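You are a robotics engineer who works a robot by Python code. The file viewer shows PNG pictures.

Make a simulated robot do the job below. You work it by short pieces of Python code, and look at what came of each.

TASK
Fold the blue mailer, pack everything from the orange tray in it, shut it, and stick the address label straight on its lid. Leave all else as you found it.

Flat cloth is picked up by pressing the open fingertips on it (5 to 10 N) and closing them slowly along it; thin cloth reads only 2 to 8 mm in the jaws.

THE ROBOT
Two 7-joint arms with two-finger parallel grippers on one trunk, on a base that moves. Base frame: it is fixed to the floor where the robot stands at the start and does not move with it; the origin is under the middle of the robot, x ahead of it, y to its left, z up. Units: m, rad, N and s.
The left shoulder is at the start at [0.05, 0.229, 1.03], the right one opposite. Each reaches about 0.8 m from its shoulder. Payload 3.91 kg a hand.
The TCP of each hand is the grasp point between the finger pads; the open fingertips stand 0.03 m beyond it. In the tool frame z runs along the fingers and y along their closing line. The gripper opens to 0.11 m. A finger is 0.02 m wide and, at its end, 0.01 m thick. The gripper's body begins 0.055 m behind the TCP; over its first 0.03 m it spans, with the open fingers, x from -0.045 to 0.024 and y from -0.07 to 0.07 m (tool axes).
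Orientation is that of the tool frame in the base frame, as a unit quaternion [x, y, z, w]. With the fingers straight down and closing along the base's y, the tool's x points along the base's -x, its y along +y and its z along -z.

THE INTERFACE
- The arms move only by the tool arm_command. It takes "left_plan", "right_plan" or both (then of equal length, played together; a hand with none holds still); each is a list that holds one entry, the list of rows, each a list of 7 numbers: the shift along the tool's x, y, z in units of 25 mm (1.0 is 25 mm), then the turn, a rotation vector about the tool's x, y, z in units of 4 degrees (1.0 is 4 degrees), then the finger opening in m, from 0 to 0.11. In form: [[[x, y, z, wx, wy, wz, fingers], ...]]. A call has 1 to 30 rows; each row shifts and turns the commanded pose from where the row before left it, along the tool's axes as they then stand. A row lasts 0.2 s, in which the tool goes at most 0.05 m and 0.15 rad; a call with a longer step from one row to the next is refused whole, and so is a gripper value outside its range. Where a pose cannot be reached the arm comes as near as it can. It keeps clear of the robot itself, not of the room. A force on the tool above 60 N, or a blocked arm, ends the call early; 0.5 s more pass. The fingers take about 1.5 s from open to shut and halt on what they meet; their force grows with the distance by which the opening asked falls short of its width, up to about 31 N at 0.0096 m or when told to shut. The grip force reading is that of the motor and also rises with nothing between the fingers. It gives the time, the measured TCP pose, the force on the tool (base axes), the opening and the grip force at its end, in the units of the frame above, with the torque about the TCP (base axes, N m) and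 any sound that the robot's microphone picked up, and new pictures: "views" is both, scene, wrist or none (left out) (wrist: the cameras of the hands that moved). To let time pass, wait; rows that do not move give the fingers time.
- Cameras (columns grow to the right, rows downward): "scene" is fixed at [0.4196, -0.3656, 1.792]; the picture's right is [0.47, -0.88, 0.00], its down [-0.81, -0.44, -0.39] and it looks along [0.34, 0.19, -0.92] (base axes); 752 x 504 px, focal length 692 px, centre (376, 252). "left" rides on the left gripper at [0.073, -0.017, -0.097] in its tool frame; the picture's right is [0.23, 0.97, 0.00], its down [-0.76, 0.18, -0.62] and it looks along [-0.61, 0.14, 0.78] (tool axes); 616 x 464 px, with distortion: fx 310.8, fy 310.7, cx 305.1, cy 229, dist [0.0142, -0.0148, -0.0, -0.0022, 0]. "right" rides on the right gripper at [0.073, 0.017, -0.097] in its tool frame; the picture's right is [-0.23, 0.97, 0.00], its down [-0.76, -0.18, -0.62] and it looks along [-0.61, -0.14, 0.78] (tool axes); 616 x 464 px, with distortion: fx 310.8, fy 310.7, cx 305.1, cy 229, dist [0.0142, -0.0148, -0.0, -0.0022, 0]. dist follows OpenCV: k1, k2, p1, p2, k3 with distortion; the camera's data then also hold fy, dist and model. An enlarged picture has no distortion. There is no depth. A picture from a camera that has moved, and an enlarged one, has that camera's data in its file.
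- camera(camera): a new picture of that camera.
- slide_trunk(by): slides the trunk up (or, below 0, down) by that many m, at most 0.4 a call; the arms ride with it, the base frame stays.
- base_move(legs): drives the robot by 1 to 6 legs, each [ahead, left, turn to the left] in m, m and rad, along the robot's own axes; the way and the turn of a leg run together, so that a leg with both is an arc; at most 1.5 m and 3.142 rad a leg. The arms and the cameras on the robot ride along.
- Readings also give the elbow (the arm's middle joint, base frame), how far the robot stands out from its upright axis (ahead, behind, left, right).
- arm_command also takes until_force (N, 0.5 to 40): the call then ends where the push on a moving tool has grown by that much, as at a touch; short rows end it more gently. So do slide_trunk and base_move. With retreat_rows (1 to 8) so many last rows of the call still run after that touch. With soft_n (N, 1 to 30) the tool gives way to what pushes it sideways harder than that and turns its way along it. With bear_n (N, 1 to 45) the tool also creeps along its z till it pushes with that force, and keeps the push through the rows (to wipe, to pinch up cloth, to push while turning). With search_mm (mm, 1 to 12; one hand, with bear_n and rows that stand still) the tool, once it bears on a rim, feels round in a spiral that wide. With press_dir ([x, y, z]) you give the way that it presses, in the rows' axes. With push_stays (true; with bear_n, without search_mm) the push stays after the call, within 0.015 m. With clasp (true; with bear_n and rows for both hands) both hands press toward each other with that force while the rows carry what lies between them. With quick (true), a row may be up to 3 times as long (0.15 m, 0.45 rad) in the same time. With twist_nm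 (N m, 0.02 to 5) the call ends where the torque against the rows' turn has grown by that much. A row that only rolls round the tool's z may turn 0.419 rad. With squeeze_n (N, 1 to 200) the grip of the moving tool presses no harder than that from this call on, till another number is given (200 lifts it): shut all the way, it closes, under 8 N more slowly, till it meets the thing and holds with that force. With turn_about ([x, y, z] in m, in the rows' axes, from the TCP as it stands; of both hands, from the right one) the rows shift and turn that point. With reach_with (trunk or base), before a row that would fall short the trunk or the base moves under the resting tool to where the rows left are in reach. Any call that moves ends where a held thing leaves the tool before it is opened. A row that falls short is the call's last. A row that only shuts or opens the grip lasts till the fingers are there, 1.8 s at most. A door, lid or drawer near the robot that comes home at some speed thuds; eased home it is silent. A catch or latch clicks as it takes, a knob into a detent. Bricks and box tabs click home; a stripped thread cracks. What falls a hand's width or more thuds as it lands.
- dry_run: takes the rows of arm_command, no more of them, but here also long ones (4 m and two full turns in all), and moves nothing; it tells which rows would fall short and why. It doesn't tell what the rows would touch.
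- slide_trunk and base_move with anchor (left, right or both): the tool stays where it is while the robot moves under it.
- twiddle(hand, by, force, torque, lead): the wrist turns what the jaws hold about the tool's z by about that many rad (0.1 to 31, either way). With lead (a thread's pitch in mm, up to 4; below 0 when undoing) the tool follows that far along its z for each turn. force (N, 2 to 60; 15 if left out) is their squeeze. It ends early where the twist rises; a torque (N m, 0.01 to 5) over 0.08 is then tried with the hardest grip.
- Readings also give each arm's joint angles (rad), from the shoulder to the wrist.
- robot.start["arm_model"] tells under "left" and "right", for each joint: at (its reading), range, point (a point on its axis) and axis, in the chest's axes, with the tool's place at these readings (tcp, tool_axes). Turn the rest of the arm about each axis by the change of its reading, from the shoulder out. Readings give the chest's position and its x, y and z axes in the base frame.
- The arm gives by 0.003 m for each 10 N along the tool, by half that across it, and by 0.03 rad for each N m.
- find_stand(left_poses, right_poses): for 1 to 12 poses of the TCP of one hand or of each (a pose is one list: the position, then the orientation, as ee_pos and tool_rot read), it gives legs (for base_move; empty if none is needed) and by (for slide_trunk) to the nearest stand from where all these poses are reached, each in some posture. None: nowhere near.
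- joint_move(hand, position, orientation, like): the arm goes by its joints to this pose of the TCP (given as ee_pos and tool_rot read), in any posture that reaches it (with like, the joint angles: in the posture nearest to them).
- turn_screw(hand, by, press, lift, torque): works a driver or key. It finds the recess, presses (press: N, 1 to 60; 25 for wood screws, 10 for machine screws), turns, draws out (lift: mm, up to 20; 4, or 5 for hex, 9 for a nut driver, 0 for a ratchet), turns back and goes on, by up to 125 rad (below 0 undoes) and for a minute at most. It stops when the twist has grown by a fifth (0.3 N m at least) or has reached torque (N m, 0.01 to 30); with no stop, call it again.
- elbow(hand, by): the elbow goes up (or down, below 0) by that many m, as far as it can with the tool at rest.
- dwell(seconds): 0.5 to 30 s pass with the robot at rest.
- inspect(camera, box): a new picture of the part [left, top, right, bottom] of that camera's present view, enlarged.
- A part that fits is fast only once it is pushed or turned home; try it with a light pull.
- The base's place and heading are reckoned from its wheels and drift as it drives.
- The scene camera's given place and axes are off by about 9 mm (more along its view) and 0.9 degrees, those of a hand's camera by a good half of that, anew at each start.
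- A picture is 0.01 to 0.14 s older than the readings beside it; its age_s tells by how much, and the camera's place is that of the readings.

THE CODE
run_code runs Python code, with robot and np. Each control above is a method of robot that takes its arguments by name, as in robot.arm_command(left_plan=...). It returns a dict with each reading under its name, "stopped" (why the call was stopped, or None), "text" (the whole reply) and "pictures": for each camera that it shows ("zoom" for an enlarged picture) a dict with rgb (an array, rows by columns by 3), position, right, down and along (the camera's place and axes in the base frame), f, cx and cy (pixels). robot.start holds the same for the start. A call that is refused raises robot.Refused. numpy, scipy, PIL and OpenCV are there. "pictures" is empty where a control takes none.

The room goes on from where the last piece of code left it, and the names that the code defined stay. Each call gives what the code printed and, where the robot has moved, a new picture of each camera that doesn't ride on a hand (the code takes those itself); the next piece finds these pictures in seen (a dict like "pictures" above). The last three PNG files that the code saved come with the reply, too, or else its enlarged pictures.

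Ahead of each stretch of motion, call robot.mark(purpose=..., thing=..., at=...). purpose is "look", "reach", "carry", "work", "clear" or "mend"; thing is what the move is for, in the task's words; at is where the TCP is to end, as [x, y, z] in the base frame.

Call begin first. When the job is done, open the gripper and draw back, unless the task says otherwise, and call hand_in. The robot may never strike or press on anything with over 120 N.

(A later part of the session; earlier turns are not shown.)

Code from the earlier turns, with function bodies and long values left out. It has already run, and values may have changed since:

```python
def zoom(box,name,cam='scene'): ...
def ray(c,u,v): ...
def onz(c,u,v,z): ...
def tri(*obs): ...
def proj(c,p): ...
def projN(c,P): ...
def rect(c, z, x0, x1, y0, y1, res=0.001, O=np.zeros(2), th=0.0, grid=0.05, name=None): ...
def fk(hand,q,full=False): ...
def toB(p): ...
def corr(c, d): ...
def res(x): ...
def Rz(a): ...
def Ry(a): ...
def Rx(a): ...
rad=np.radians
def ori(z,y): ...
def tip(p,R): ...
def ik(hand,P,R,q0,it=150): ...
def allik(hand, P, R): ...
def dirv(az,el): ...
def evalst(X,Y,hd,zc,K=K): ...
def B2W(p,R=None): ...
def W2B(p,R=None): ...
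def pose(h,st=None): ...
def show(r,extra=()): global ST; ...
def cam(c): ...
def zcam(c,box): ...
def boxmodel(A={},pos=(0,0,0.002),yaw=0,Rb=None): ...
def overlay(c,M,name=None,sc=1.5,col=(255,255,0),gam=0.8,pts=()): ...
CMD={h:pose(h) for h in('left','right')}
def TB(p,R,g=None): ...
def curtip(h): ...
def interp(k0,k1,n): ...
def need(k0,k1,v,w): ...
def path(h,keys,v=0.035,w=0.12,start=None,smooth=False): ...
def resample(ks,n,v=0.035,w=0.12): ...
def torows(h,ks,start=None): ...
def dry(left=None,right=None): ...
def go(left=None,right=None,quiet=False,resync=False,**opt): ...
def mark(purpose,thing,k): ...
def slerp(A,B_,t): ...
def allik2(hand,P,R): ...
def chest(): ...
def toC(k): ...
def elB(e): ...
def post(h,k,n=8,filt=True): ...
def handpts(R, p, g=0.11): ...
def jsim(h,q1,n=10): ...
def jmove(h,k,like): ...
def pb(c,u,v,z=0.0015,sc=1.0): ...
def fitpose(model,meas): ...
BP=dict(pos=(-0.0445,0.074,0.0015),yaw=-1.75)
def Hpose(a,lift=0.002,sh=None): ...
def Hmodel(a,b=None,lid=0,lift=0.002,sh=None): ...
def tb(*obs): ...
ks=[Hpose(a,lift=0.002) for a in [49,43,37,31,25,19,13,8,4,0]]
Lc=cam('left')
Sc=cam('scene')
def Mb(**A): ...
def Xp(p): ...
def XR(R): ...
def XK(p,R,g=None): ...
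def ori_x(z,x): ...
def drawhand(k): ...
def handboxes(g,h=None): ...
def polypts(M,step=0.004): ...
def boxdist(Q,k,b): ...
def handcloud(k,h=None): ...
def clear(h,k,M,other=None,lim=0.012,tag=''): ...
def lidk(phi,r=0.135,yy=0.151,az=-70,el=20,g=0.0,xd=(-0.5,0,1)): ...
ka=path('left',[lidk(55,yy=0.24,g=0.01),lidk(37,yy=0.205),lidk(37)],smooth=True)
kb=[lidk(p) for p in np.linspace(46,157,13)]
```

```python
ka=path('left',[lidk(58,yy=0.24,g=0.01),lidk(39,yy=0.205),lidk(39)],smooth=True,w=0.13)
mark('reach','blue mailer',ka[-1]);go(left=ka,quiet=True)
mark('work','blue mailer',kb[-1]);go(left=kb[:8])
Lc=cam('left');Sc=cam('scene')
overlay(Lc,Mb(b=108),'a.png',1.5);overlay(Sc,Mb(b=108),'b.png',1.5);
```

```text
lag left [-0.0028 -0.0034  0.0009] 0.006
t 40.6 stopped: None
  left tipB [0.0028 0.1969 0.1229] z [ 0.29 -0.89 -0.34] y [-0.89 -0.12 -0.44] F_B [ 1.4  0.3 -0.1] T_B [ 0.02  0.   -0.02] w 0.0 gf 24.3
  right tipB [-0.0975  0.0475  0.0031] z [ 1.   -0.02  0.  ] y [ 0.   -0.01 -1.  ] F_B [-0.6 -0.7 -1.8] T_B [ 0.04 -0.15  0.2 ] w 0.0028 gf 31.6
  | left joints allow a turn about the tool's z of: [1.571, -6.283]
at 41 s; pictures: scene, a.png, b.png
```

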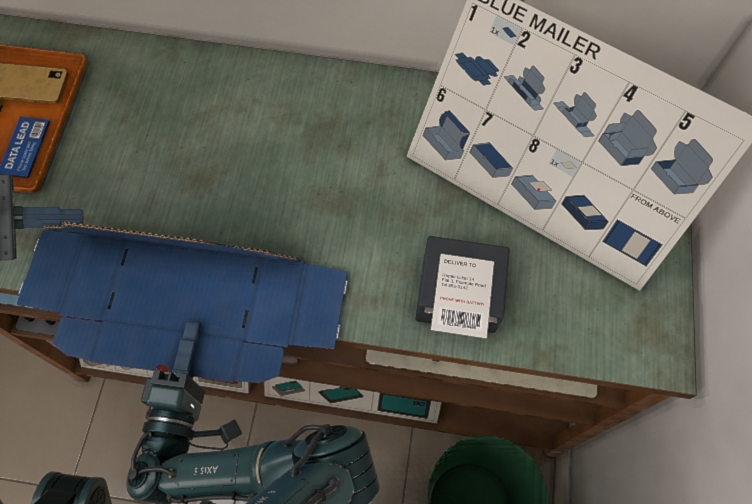

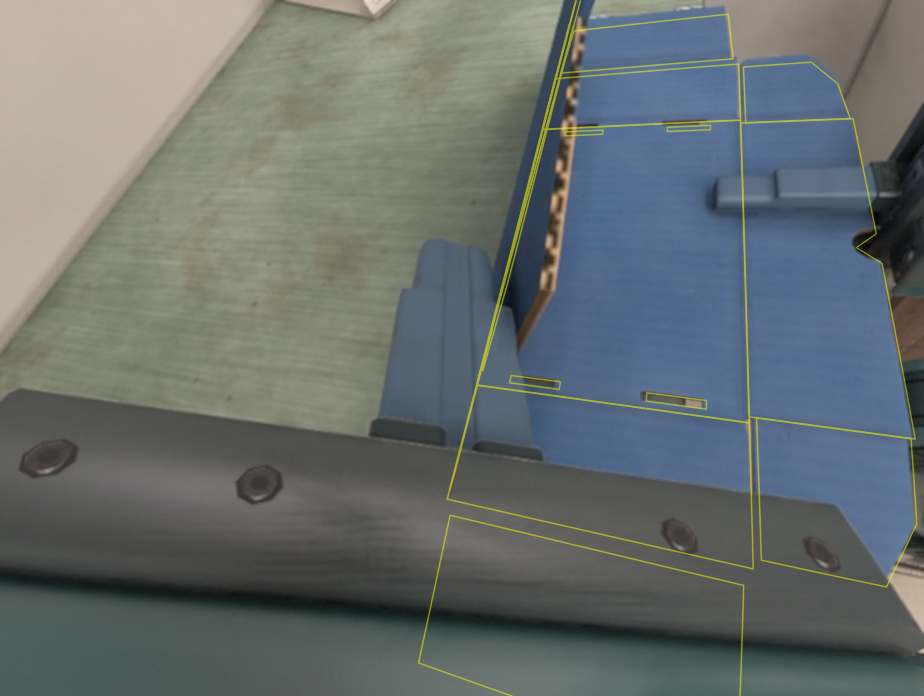

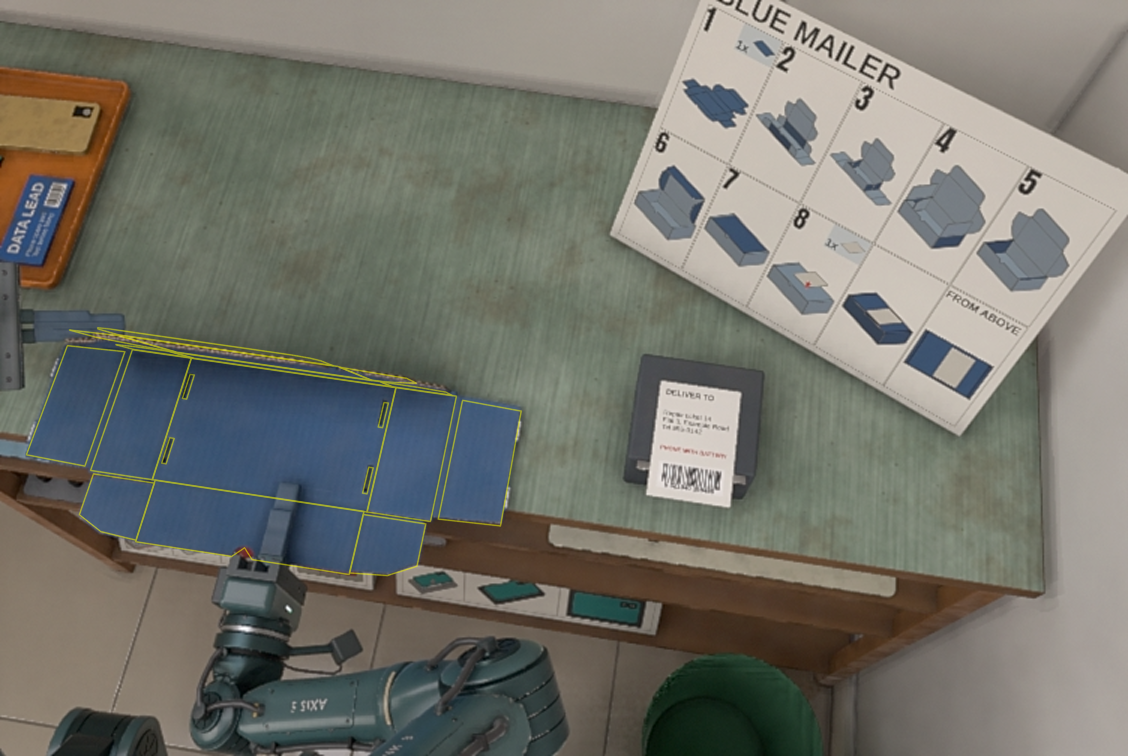

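```python
go(left=kb[8:]);show(robot.dwell(seconds=1.5))
Lc=cam('left');Sc=cam('scene')
overlay(Lc,Mb(b=153,lid=4),'a.png',1.5);overlay(Sc,Mb(b=153,lid=4),'b.png',1.5);overlay(cam('right'),Mb(b=153,lid=4),'c.png',1.5);
```

```text
t 41.9 stopped: None
  left tipB [-0.0827  0.1999  0.061 ] z [ 0.3  -0.89 -0.34] y [-0.89 -0.13 -0.44] F_B [ 3.9 -0.4  2.9] T_B [-0.09 -0.07  0.1 ] w 0.0 gf 24.3
  right tipB [-0.0988  0.0489  0.0009] z [ 1.   -0.01  0.  ] y [ 0.   -0.01 -1.  ] F_B [-3.6  0.1 -0.4] T_B [-0.04 -0.1   0.64] w 0.0028 gf 30.9
  | left joints allow a turn about the tool's z of: [1.396, -6.283]
t 43.5 stopped: None
  left tipB [-0.0832  0.1998  0.0606] z [ 0.29 -0.89 -0.34] y [-0.89 -0.12 -0.44] F_B [2.9 0.1 3.6] T_B [-0.05 -0.09  0.08] w 0.0 gf 24.3
  right tipB [-0.0986  0.0489  0.001 ] z [ 1.   -0.01  0.  ] y [ 0.   -0.01 -1.  ] F_B [-4.1  0.8 -1.5] T_B [-0.07 -0.13  0.66] w 0.0028 gf 30.9
at 43 s; pictures: scene, a.png, b.png, c.png
```

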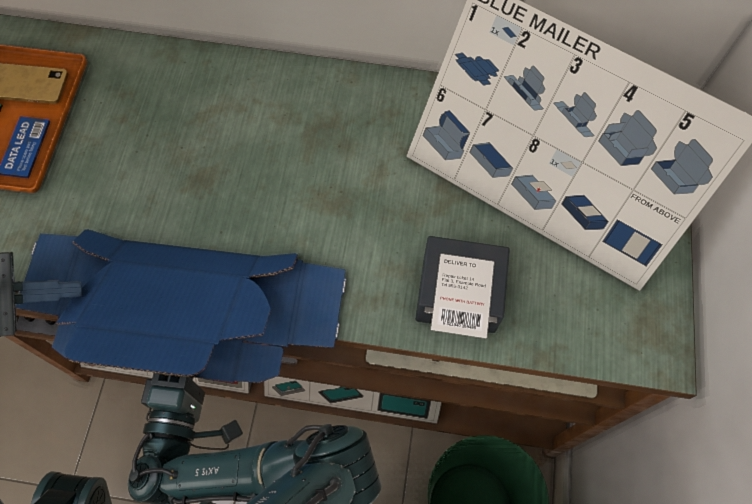

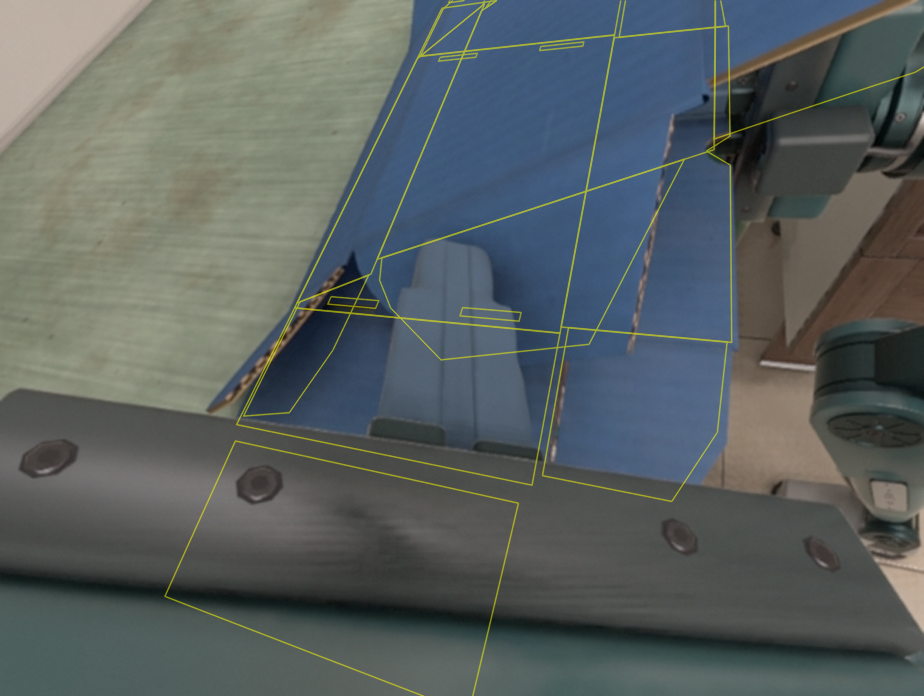

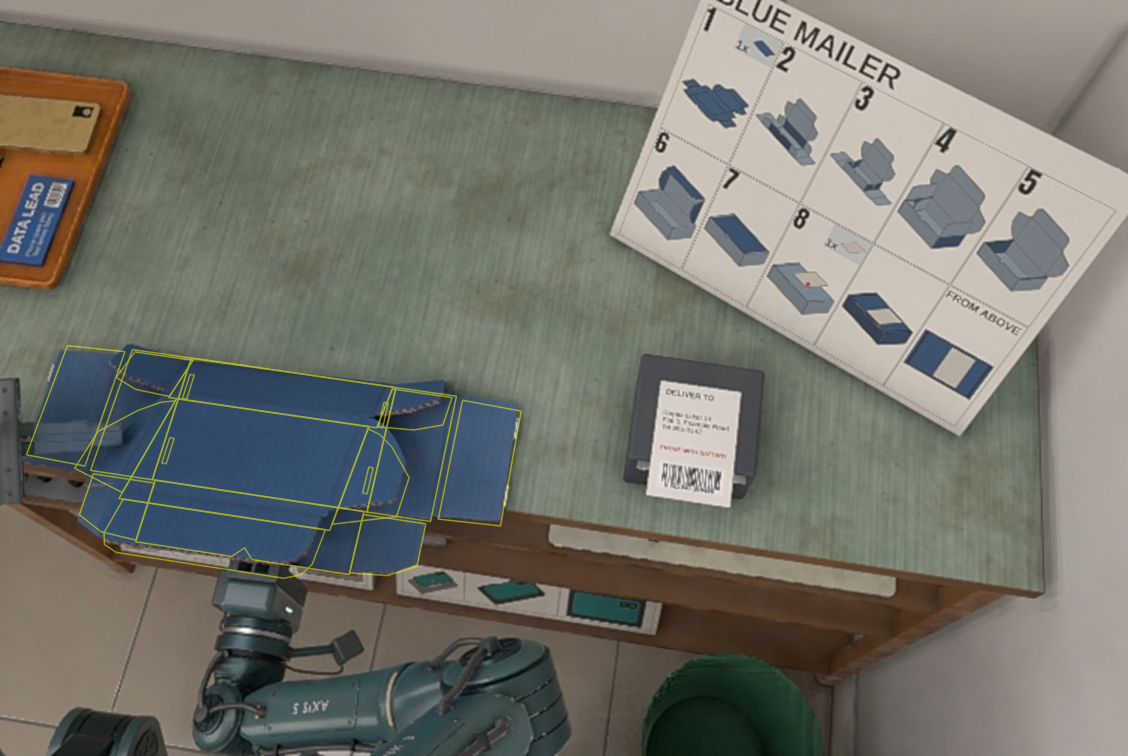

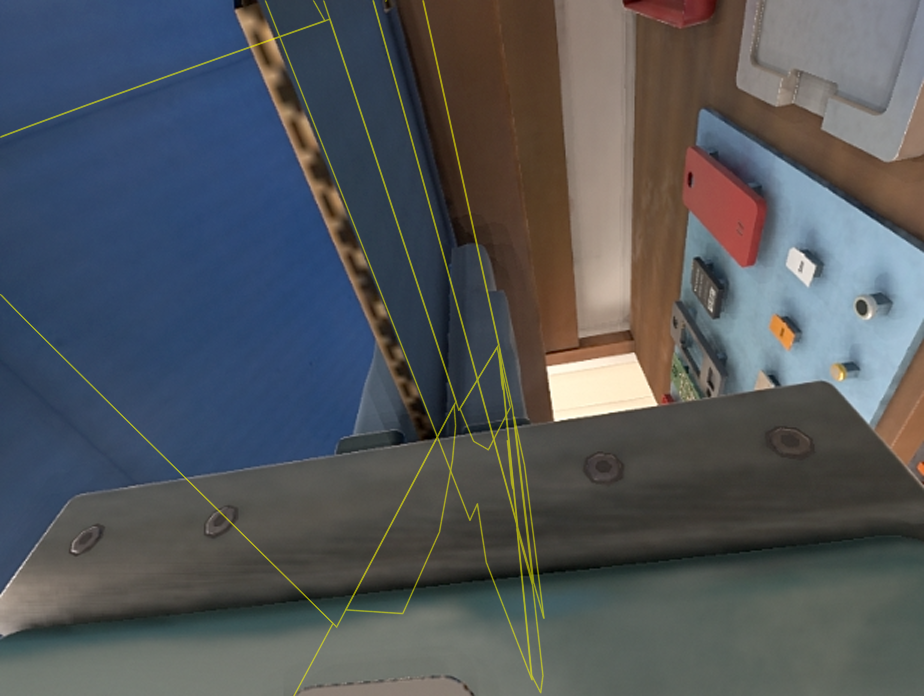

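```python
Sz=zcam('scene',[0,190,360,431])
M=Mb(b=135,lid=25,wL=22);M={k:v for k,v in M.items() if k in('b','lid','t','ebL','ebR','wL','wR','iL','iR')}
overlay(Lc,M,'a.png',1.5);overlay(Sz,M,'b.png',1.5);overlay(Sz,{},'c.png',1.5);
```

```text
at 43 s; pictures: a.png, b.png, c.png
```

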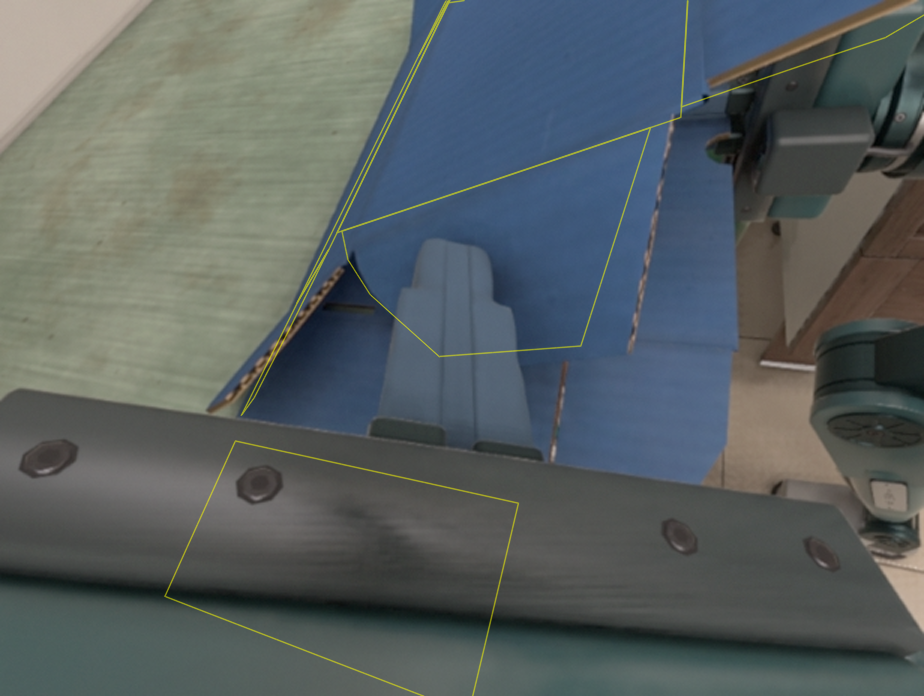

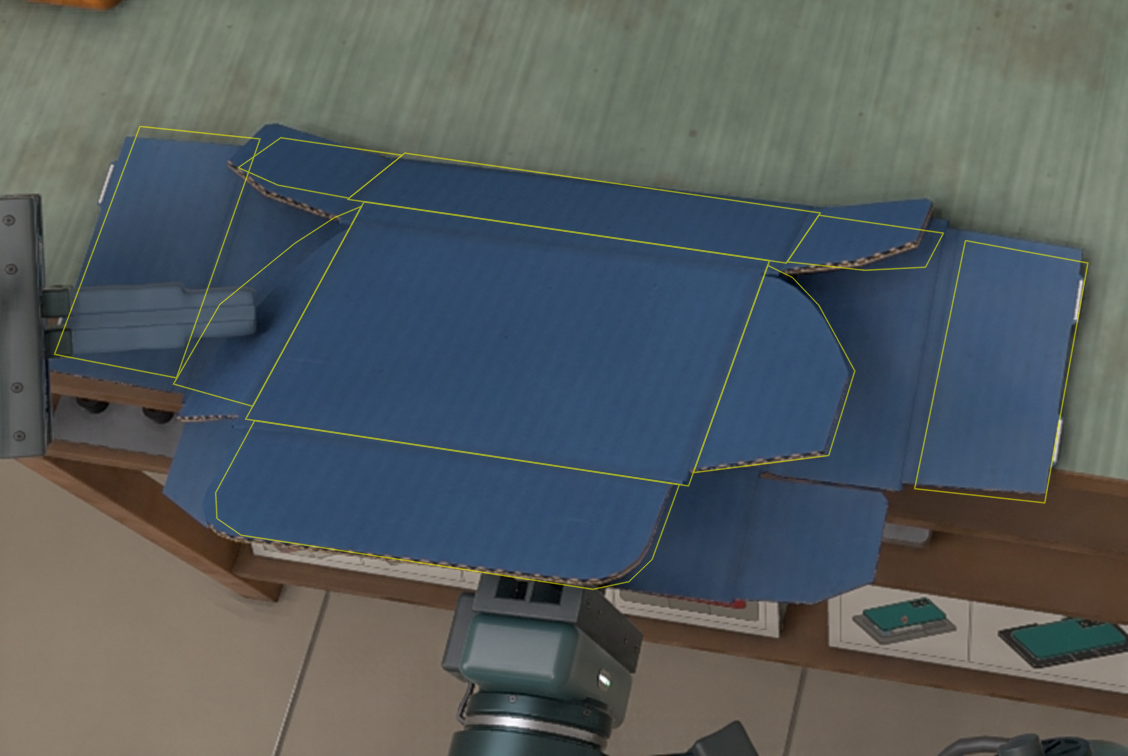

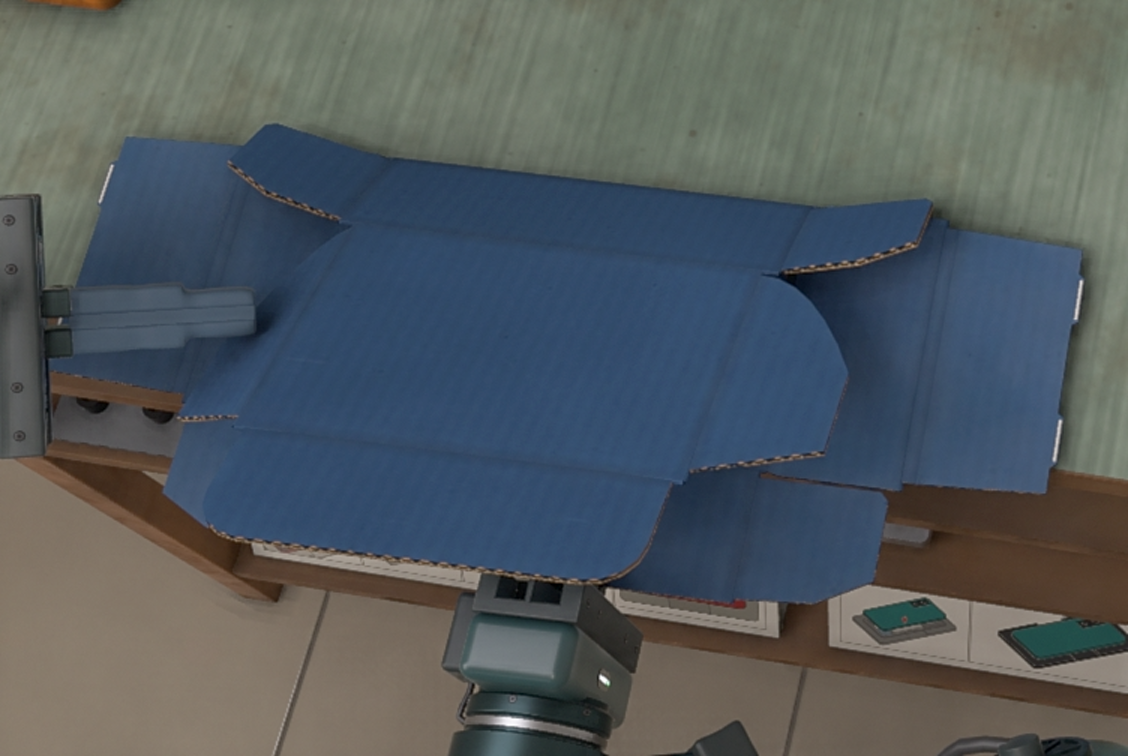

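```python
kb2=[lidk(p) for p in np.linspace(146,66,8)]
mark('clear','blue mailer',kb2[-1]);go(left=kb2)
Lc=cam('left');Sz=zcam('scene',[0,100,400,400])
overlay(Lc,Mb(b=70),'a.png',1.5);overlay(Sz,Mb(b=70),'b.png',1.5);overlay(cam('right'),Mb(b=70),'c.png',1.5);
```

```text
t 45.5 stopped: None
  left tipB [0.1039 0.1944 0.1062] z [ 0.29 -0.89 -0.34] y [-0.89 -0.12 -0.44] F_B [-0.6 -0.3  0.3] T_B [-0.01  0.01  0.  ] w 0.0 gf 24.5
  right tipB [-0.0964  0.0487  0.0014] z [ 1.   -0.03 -0.  ] y [-0.   -0.01 -1.  ] F_B [ 0.5 -0.5  0.4] T_B [-0.    0.02 -0.02] w 0.0028 gf 31.5
  | left joints allow a turn about the tool's z of: [1.222, -5.934]
  lag left [-0.0017  0.0005 -0.002 ] 0.008
at 45 s; pictures: scene, a.png, b.png, c.png
```

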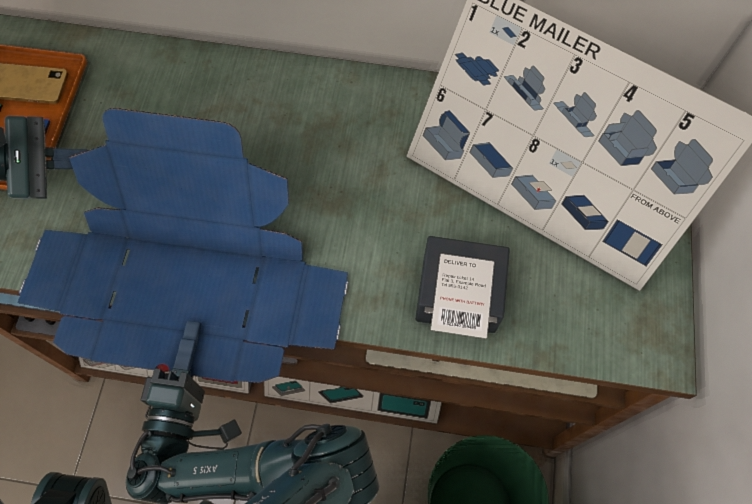

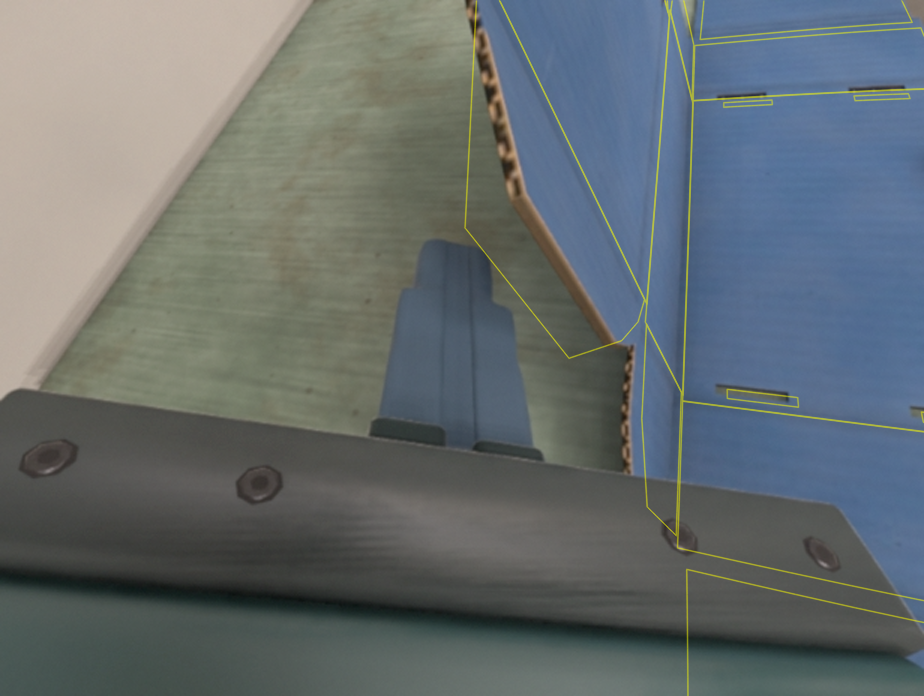

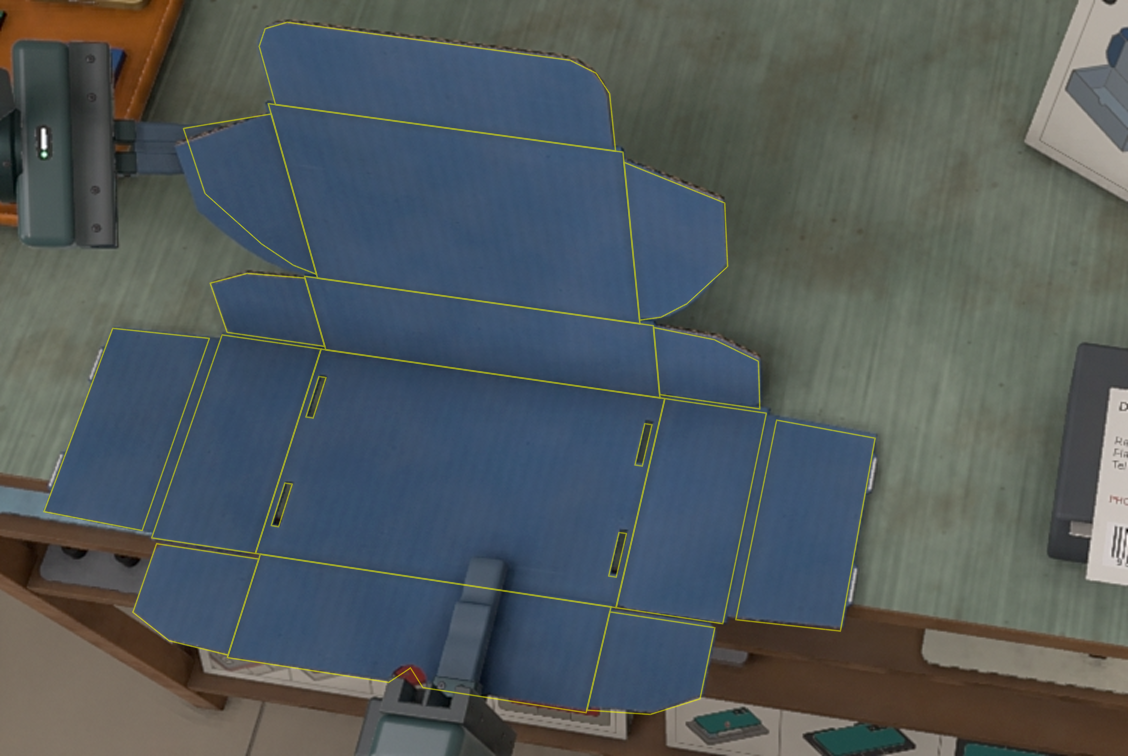

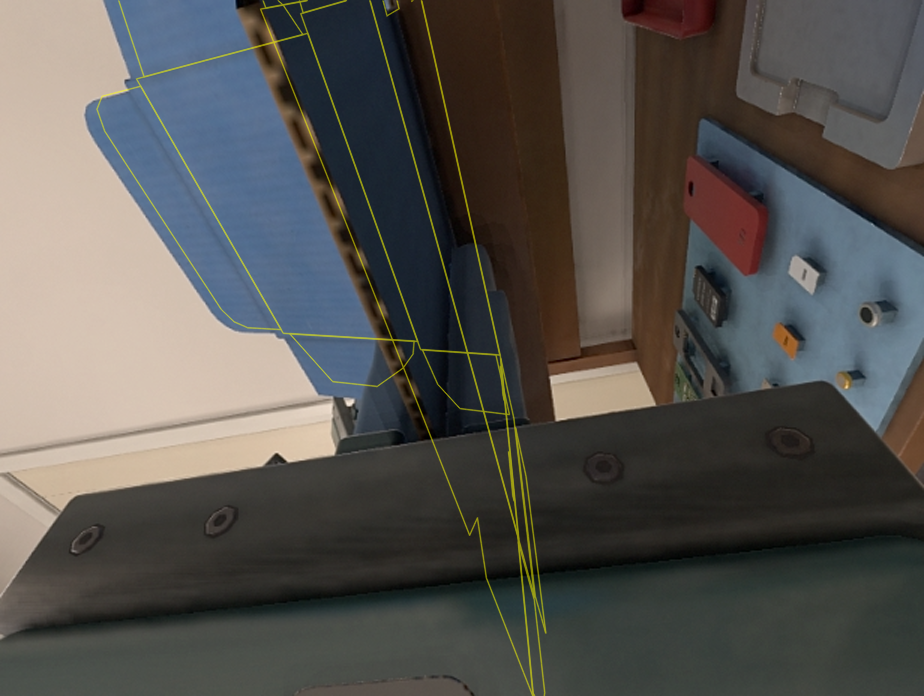

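```python
CMD['left']=pose('left');CMD['right']=pose('right')
Rf0=Rz(rad(25))@ori([1,0,0],[0,0,-1])
def fwk(a,g=0.0,y=-0.015,dz=0.0):
    Rr=Ry(rad(a));return XK(np.array([-0.0665,y,0.0007+dz])+Rr@np.array([-0.019,0,0]),Rr@Rf0,g)
k0=curtip('right');k0=TB(k0[0],k0[1],0.012)
ka=[k0]+path('right',[fwk(0,0.012)],start=k0,v=0.015,w=0.1)
kb=[fwk(a) for a in np.linspace(6,125,18)]+[fwk(a) for a in np.linspace(118,89,5)]
print(len(ka),len(kb));dry(right=ka+kb)
for k in ka[1::2]: clear('right',k,Mb(b=70),curtip('left'),lim=0.015)
for a in (45,90,125): clear('right',fwk(a,0.003),Mb(b=70,f=a),curtip('left'),lim=0.02,tag=a)
```

```text
6 23
dry: every row is in reach
 bench 15 | f1-floor 6, f1-f 6, f2-floor 6, f2-f 6, g1-floor 14, g1-f 6, g2-floor 14, g2-f 6, body-f 12
 bench 27 | f1-floor 7, f1-f 6, f2-floor 6, f2-f 5, g1-f 6, g2-f 5
 bench 39 | f1-f 7, f2-f 5, g1-f 7, g2-f 5
45 bench 33 | f1-floor 14, f1-f 2, f2-floor 14, f2-f 1, g1-f 2, g2-f 1
90 bench 21 | f1-floor 14, f1-f 1, f2-floor 14, f2-f 2, g1-f 1, g2-f 2
125 bench 9 | f1-floor 12, f1-f 1, f2-floor 5, f2-f 2, g1-f 1, g2-floor 17, g2-f 2, body-lid 13, wrist-lid 17, wrist-t 13, wrist-wR 19
at 45 s; pictures: scene
```

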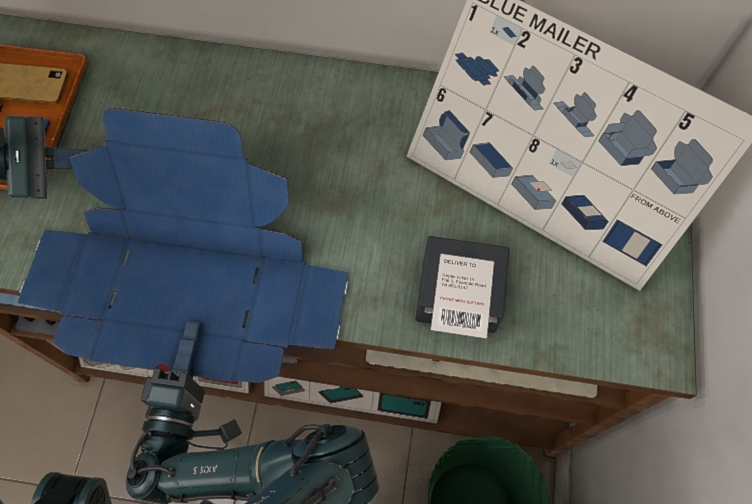

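```python
mark('reach','blue mailer',ka[-1]);go(right=ka,quiet=True);go(right=[fwk(0,0.0)],quiet=True)
Sz=zcam('scene',[0,100,400,400]);overlay(Sz,Mb(b=70),'a.png',1.5)
mark('work','blue mailer',fwk(89))
go(right=[fwk(a) for a in np.linspace(6,90,13)])
Sz=zcam('scene',[0,100,400,400]);overlay(Sz,Mb(b=70,f=90,wL=15),'b.png',1.5);overlay(cam('left'),Mb(b=70,f=90,wL=15),'c.png',1.5);
```

```text
t 51.0 stopped: None
  left tipB [0.1036 0.1943 0.1067] z [ 0.29 -0.89 -0.34] y [-0.89 -0.12 -0.44] F_B [ 0.3 -0.4 -0.1] T_B [0.   0.03 0.03] w 0.0 gf 24.0
  right tipB [-0.1104  0.0608  0.0219] z [ 0.03  0.43 -0.9 ] y [-1.    0.04 -0.01] F_B [ 0.4 -1.8  4.9] T_B [ 0.   -0.22  0.02] w 0.0027 gf 31.0
  | right joints allow a turn about the tool's z of: [3.84, -2.443]
  lag right [ 0.0007 -0.0004  0.0021] 0.014
at 51 s; pictures: scene, a.png, b.png, c.png
```

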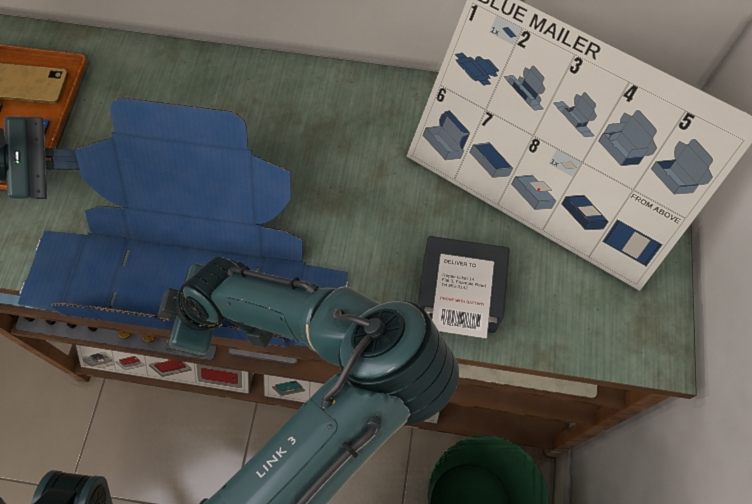

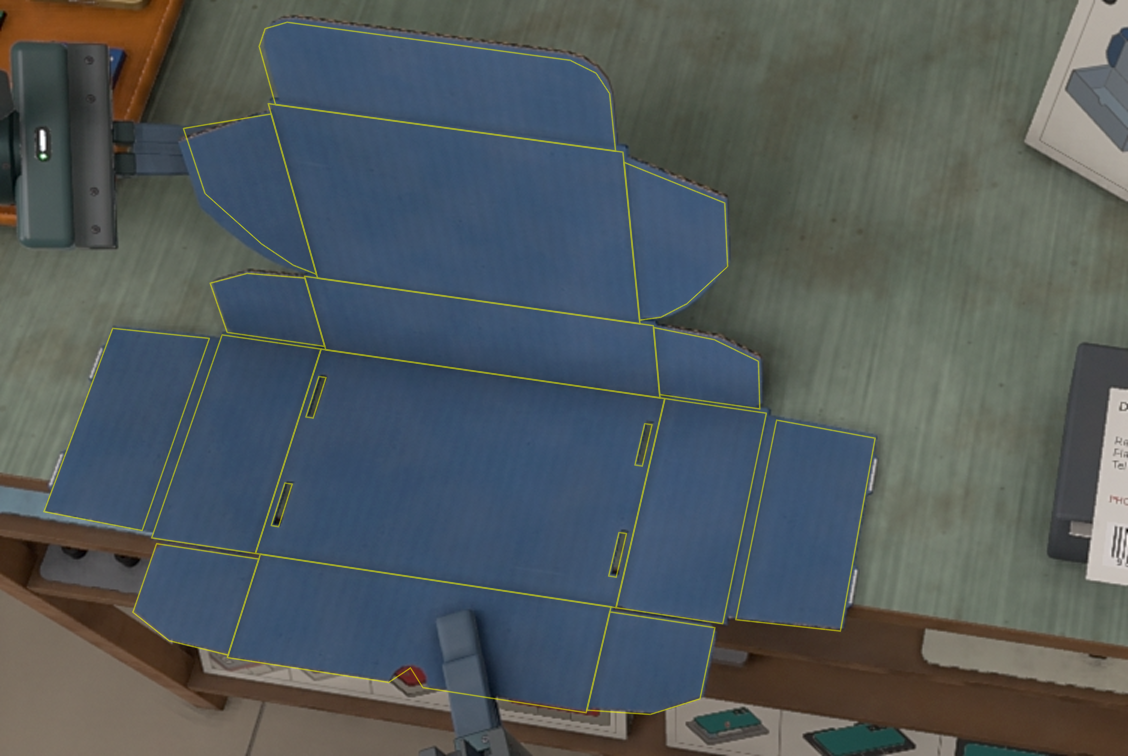

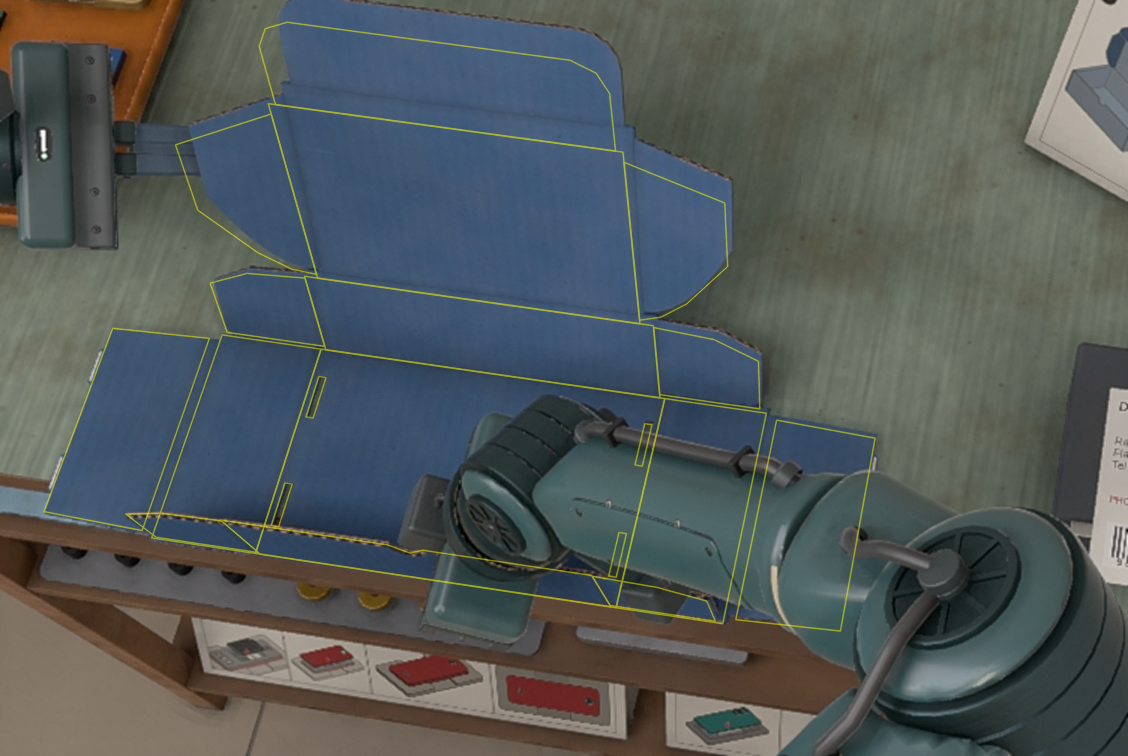

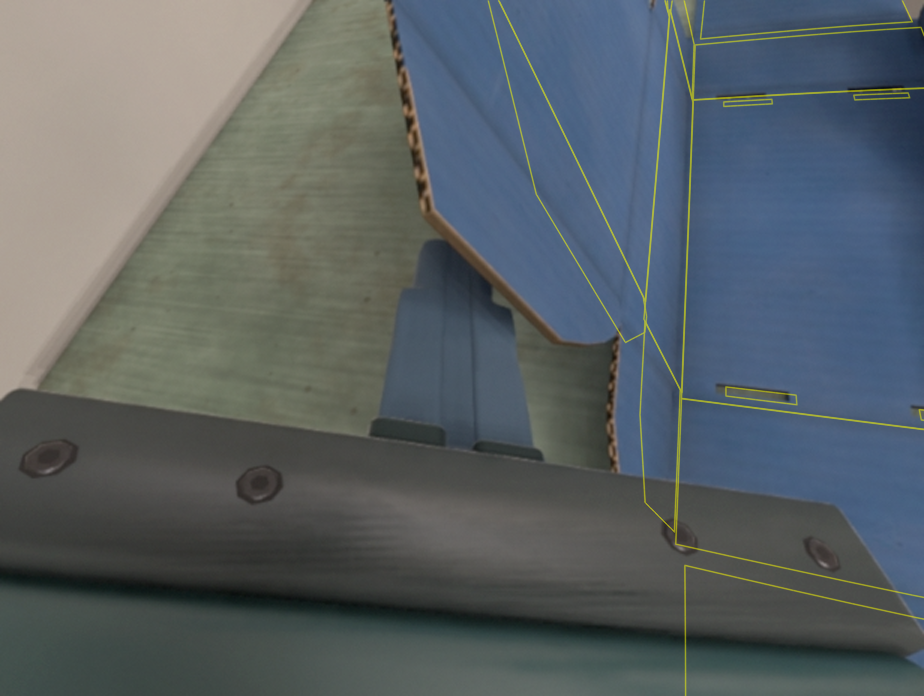

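```python
ks=[fwk(a,dz=0.001) for a in np.linspace(97,120,4)]+[fwk(120,dz=0.001)]*3+[fwk(a,dz=0.001) for a in np.linspace(113,90,4)]
go(right=ks)
show(robot.dwell(seconds=3))
overlay(cam('left'),Mb(b=62,f=90,wL=5),'c.png',1.5);overlay(cam('right'),Mb(b=62,f=90,wL=5),'b.png',1.5);
```

```text
t 53.6 stopped: None
  left tipB [0.1037 0.1945 0.1067] z [ 0.29 -0.89 -0.34] y [-0.89 -0.12 -0.44] F_B [-0.7 -0.6 -0.1] T_B [ 0.02 -0.01 -0.01] w 0.0 gf 24.0
  right tipB [-0.1104  0.0616  0.0228] z [ 0.03  0.43 -0.9 ] y [-1.    0.04 -0.01] F_B [ 1.5 -0.6  4.1] T_B [-0.   -0.12  0.  ] w 0.0027 gf 31.1
  | right joints allow a turn about the tool's z of: [3.84, -2.443]
  lag right [0.0006 0.0003 0.002 ] 0.016
t 56.6 stopped: None
  left tipB [0.1037 0.1946 0.1063] z [ 0.29 -0.89 -0.34] y [-0.89 -0.12 -0.44] F_B [ 0.3 -0.4  0.9] T_B [-0.04 -0.04  0.01] w 0.0 gf 24.2
  right tipB [-0.1105  0.0617  0.0228] z [ 0.03  0.43 -0.9 ] y [-1.    0.04 -0.01] F_B [ 1.1 -1.2  4.5] T_B [-0.   -0.09  0.01] w 0.0027 gf 31.1
at 57 s; pictures: scene, c.png, b.png
```

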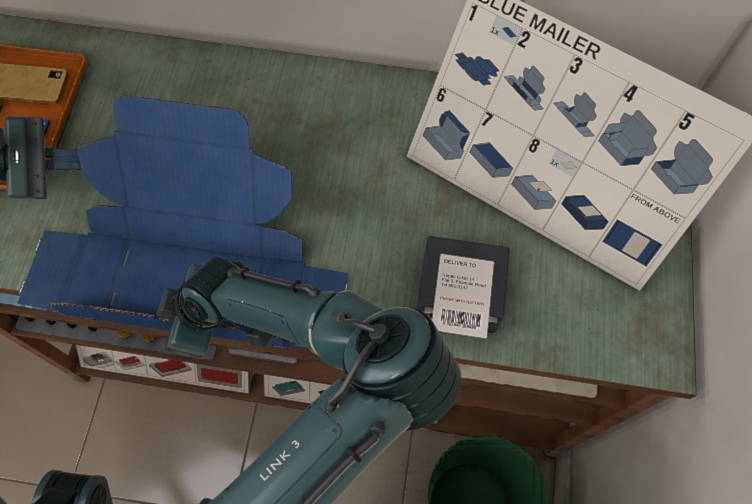

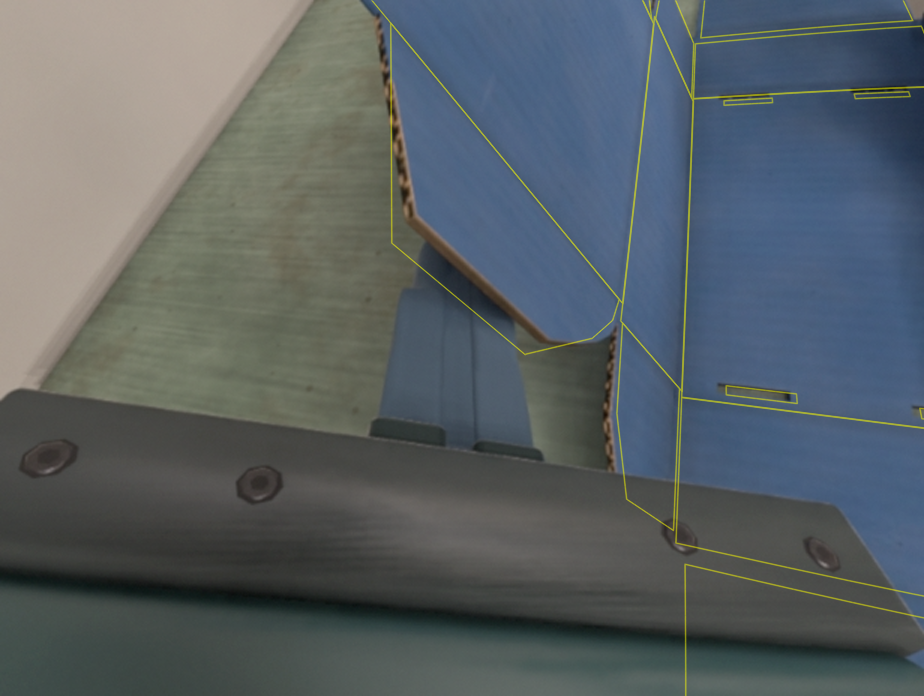

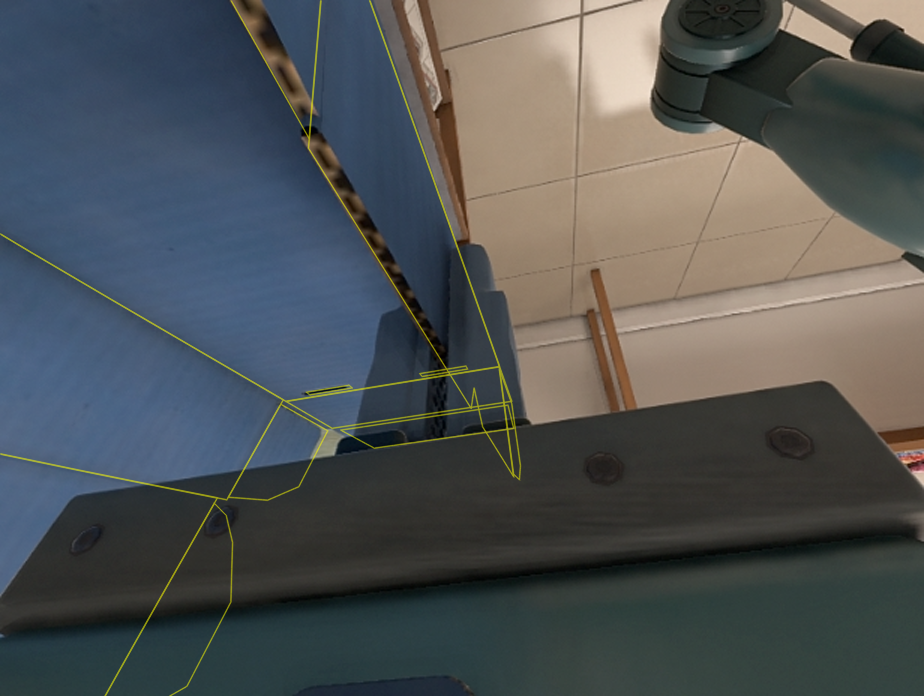

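```python
def side(x,y,z,az,el=35,g=0.0,s=1):
    d=dirv(az*s,el);return XK([x,y*s,z],ori_x(d,[0,0,1]),g)
CMD['left']=pose('left')
ka=path('left',[side(0.15,0.165,0.075,-72,26),side(0.128,0.15,0.03,-74,33),side(0.121,0.137,0.02,-75)],smooth=True,v=0.025)
keys=[side(0.075,0.138,0.024,-75),side(0.04,0.13,0.028,-75),side(0.03,0.10,0.029,-75),side(0.04,0.075,0.028,-75),side(0.062,0.066,0.027,-75)]
kb=path('left',keys,start=ka[-1],smooth=True,v=0.013)
print(len(ka),len(kb));dry(left=ka+kb)
kR=curtip('right')
for k in ka: clear('left',k,Mb(b=62,f=90,wL=10),kR)
for k in kb[::2]+kb[-1:]:
    M={n:v for n,v in Mb(b=75,f=90,wL=10).items() if n!='ebL'};clear('left',k,M,kR,tag=str((Rz(rad(-BP['yaw']))@(k[0]-np.array(BP['pos']))).round(3)))
```

```text
7 13
dry: every row is in reach
 bench 68 | f1-wL 10, g1-wL 3
 bench 69 | g1-wL 11
 bench 69 | 
 bench 66 | 
 bench 47 | 
 bench 28 | 
 bench 13 | g1-ebL 8
[0.109 0.137 0.02 ] bench 14 | 
[0.084 0.137 0.022] bench 16 | 
[0.06  0.135 0.024] bench 18 | 
[0.039 0.123 0.027] bench 21 | 
[0.032 0.1   0.027] bench 22 | body-efL 8
[0.041 0.078 0.027] bench 21 | body-efL 12, body-wL 11
[0.062 0.066 0.025] bench 20 | f1-b 11, f2-b 2, g2-b 4, body-wL -2, cam-wL 10
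[0.062 0.066 0.025] bench 20 | f1-b 11, f2-b 2, g2-b 4, body-wL -2, cam-wL 10
at 57 s; pictures: scene
```

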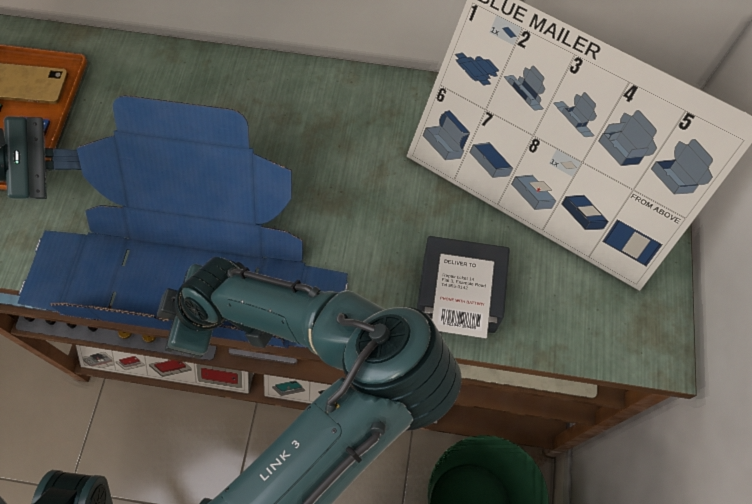

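```python
ka=path('left',[side(0.158,0.165,0.07,-72,26),side(0.130,0.15,0.03,-75,33),side(0.121,0.137,0.02,-77)],smooth=True,v=0.025)
keys=[side(0.075,0.138,0.024,-78),side(0.042,0.13,0.028,-79),side(0.031,0.10,0.029,-80),side(0.04,0.075,0.028,-79),side(0.062,0.066,0.027,-76)]
kb=path('left',keys,start=ka[-1],smooth=True,v=0.013)
mark('reach','blue mailer',ka[-1]);go(left=ka,quiet=True)
overlay(cam('left'),Mb(b=62,f=90,wL=10),'a.png',1.5)
mark('work','blue mailer',kb[-1]);go(left=kb[:9])
overlay(cam('left'),Mb(b=65,f=90,wL=10,ebL=100),'b.png',1.5);overlay(zcam('scene',[0,100,300,350]),Mb(b=65,f=90,wL=10,ebL=100),'c.png',1.5);
```

```text
t 60.5 stopped: None
  left tipB [-0.0072  0.1633  0.0287] z [ 0.12 -0.81 -0.58] y [-0.99 -0.14 -0.  ] F_B [0.3 0.6 0.5] T_B [ 0.    0.   -0.05] w 0.0 gf 24.0
  right tipB [-0.1131  0.0603  0.0238] z [ 0.02  0.43 -0.9 ] y [-1.    0.04 -0.  ] F_B [-1.  -2.5  5.2] T_B [ 0.   -0.02 -0.14] w 0.0027 gf 31.1
  | left joints allow a turn about the tool's z of: [1.92, -5.585]
at 61 s; pictures: scene, a.png, b.png, c.png
```

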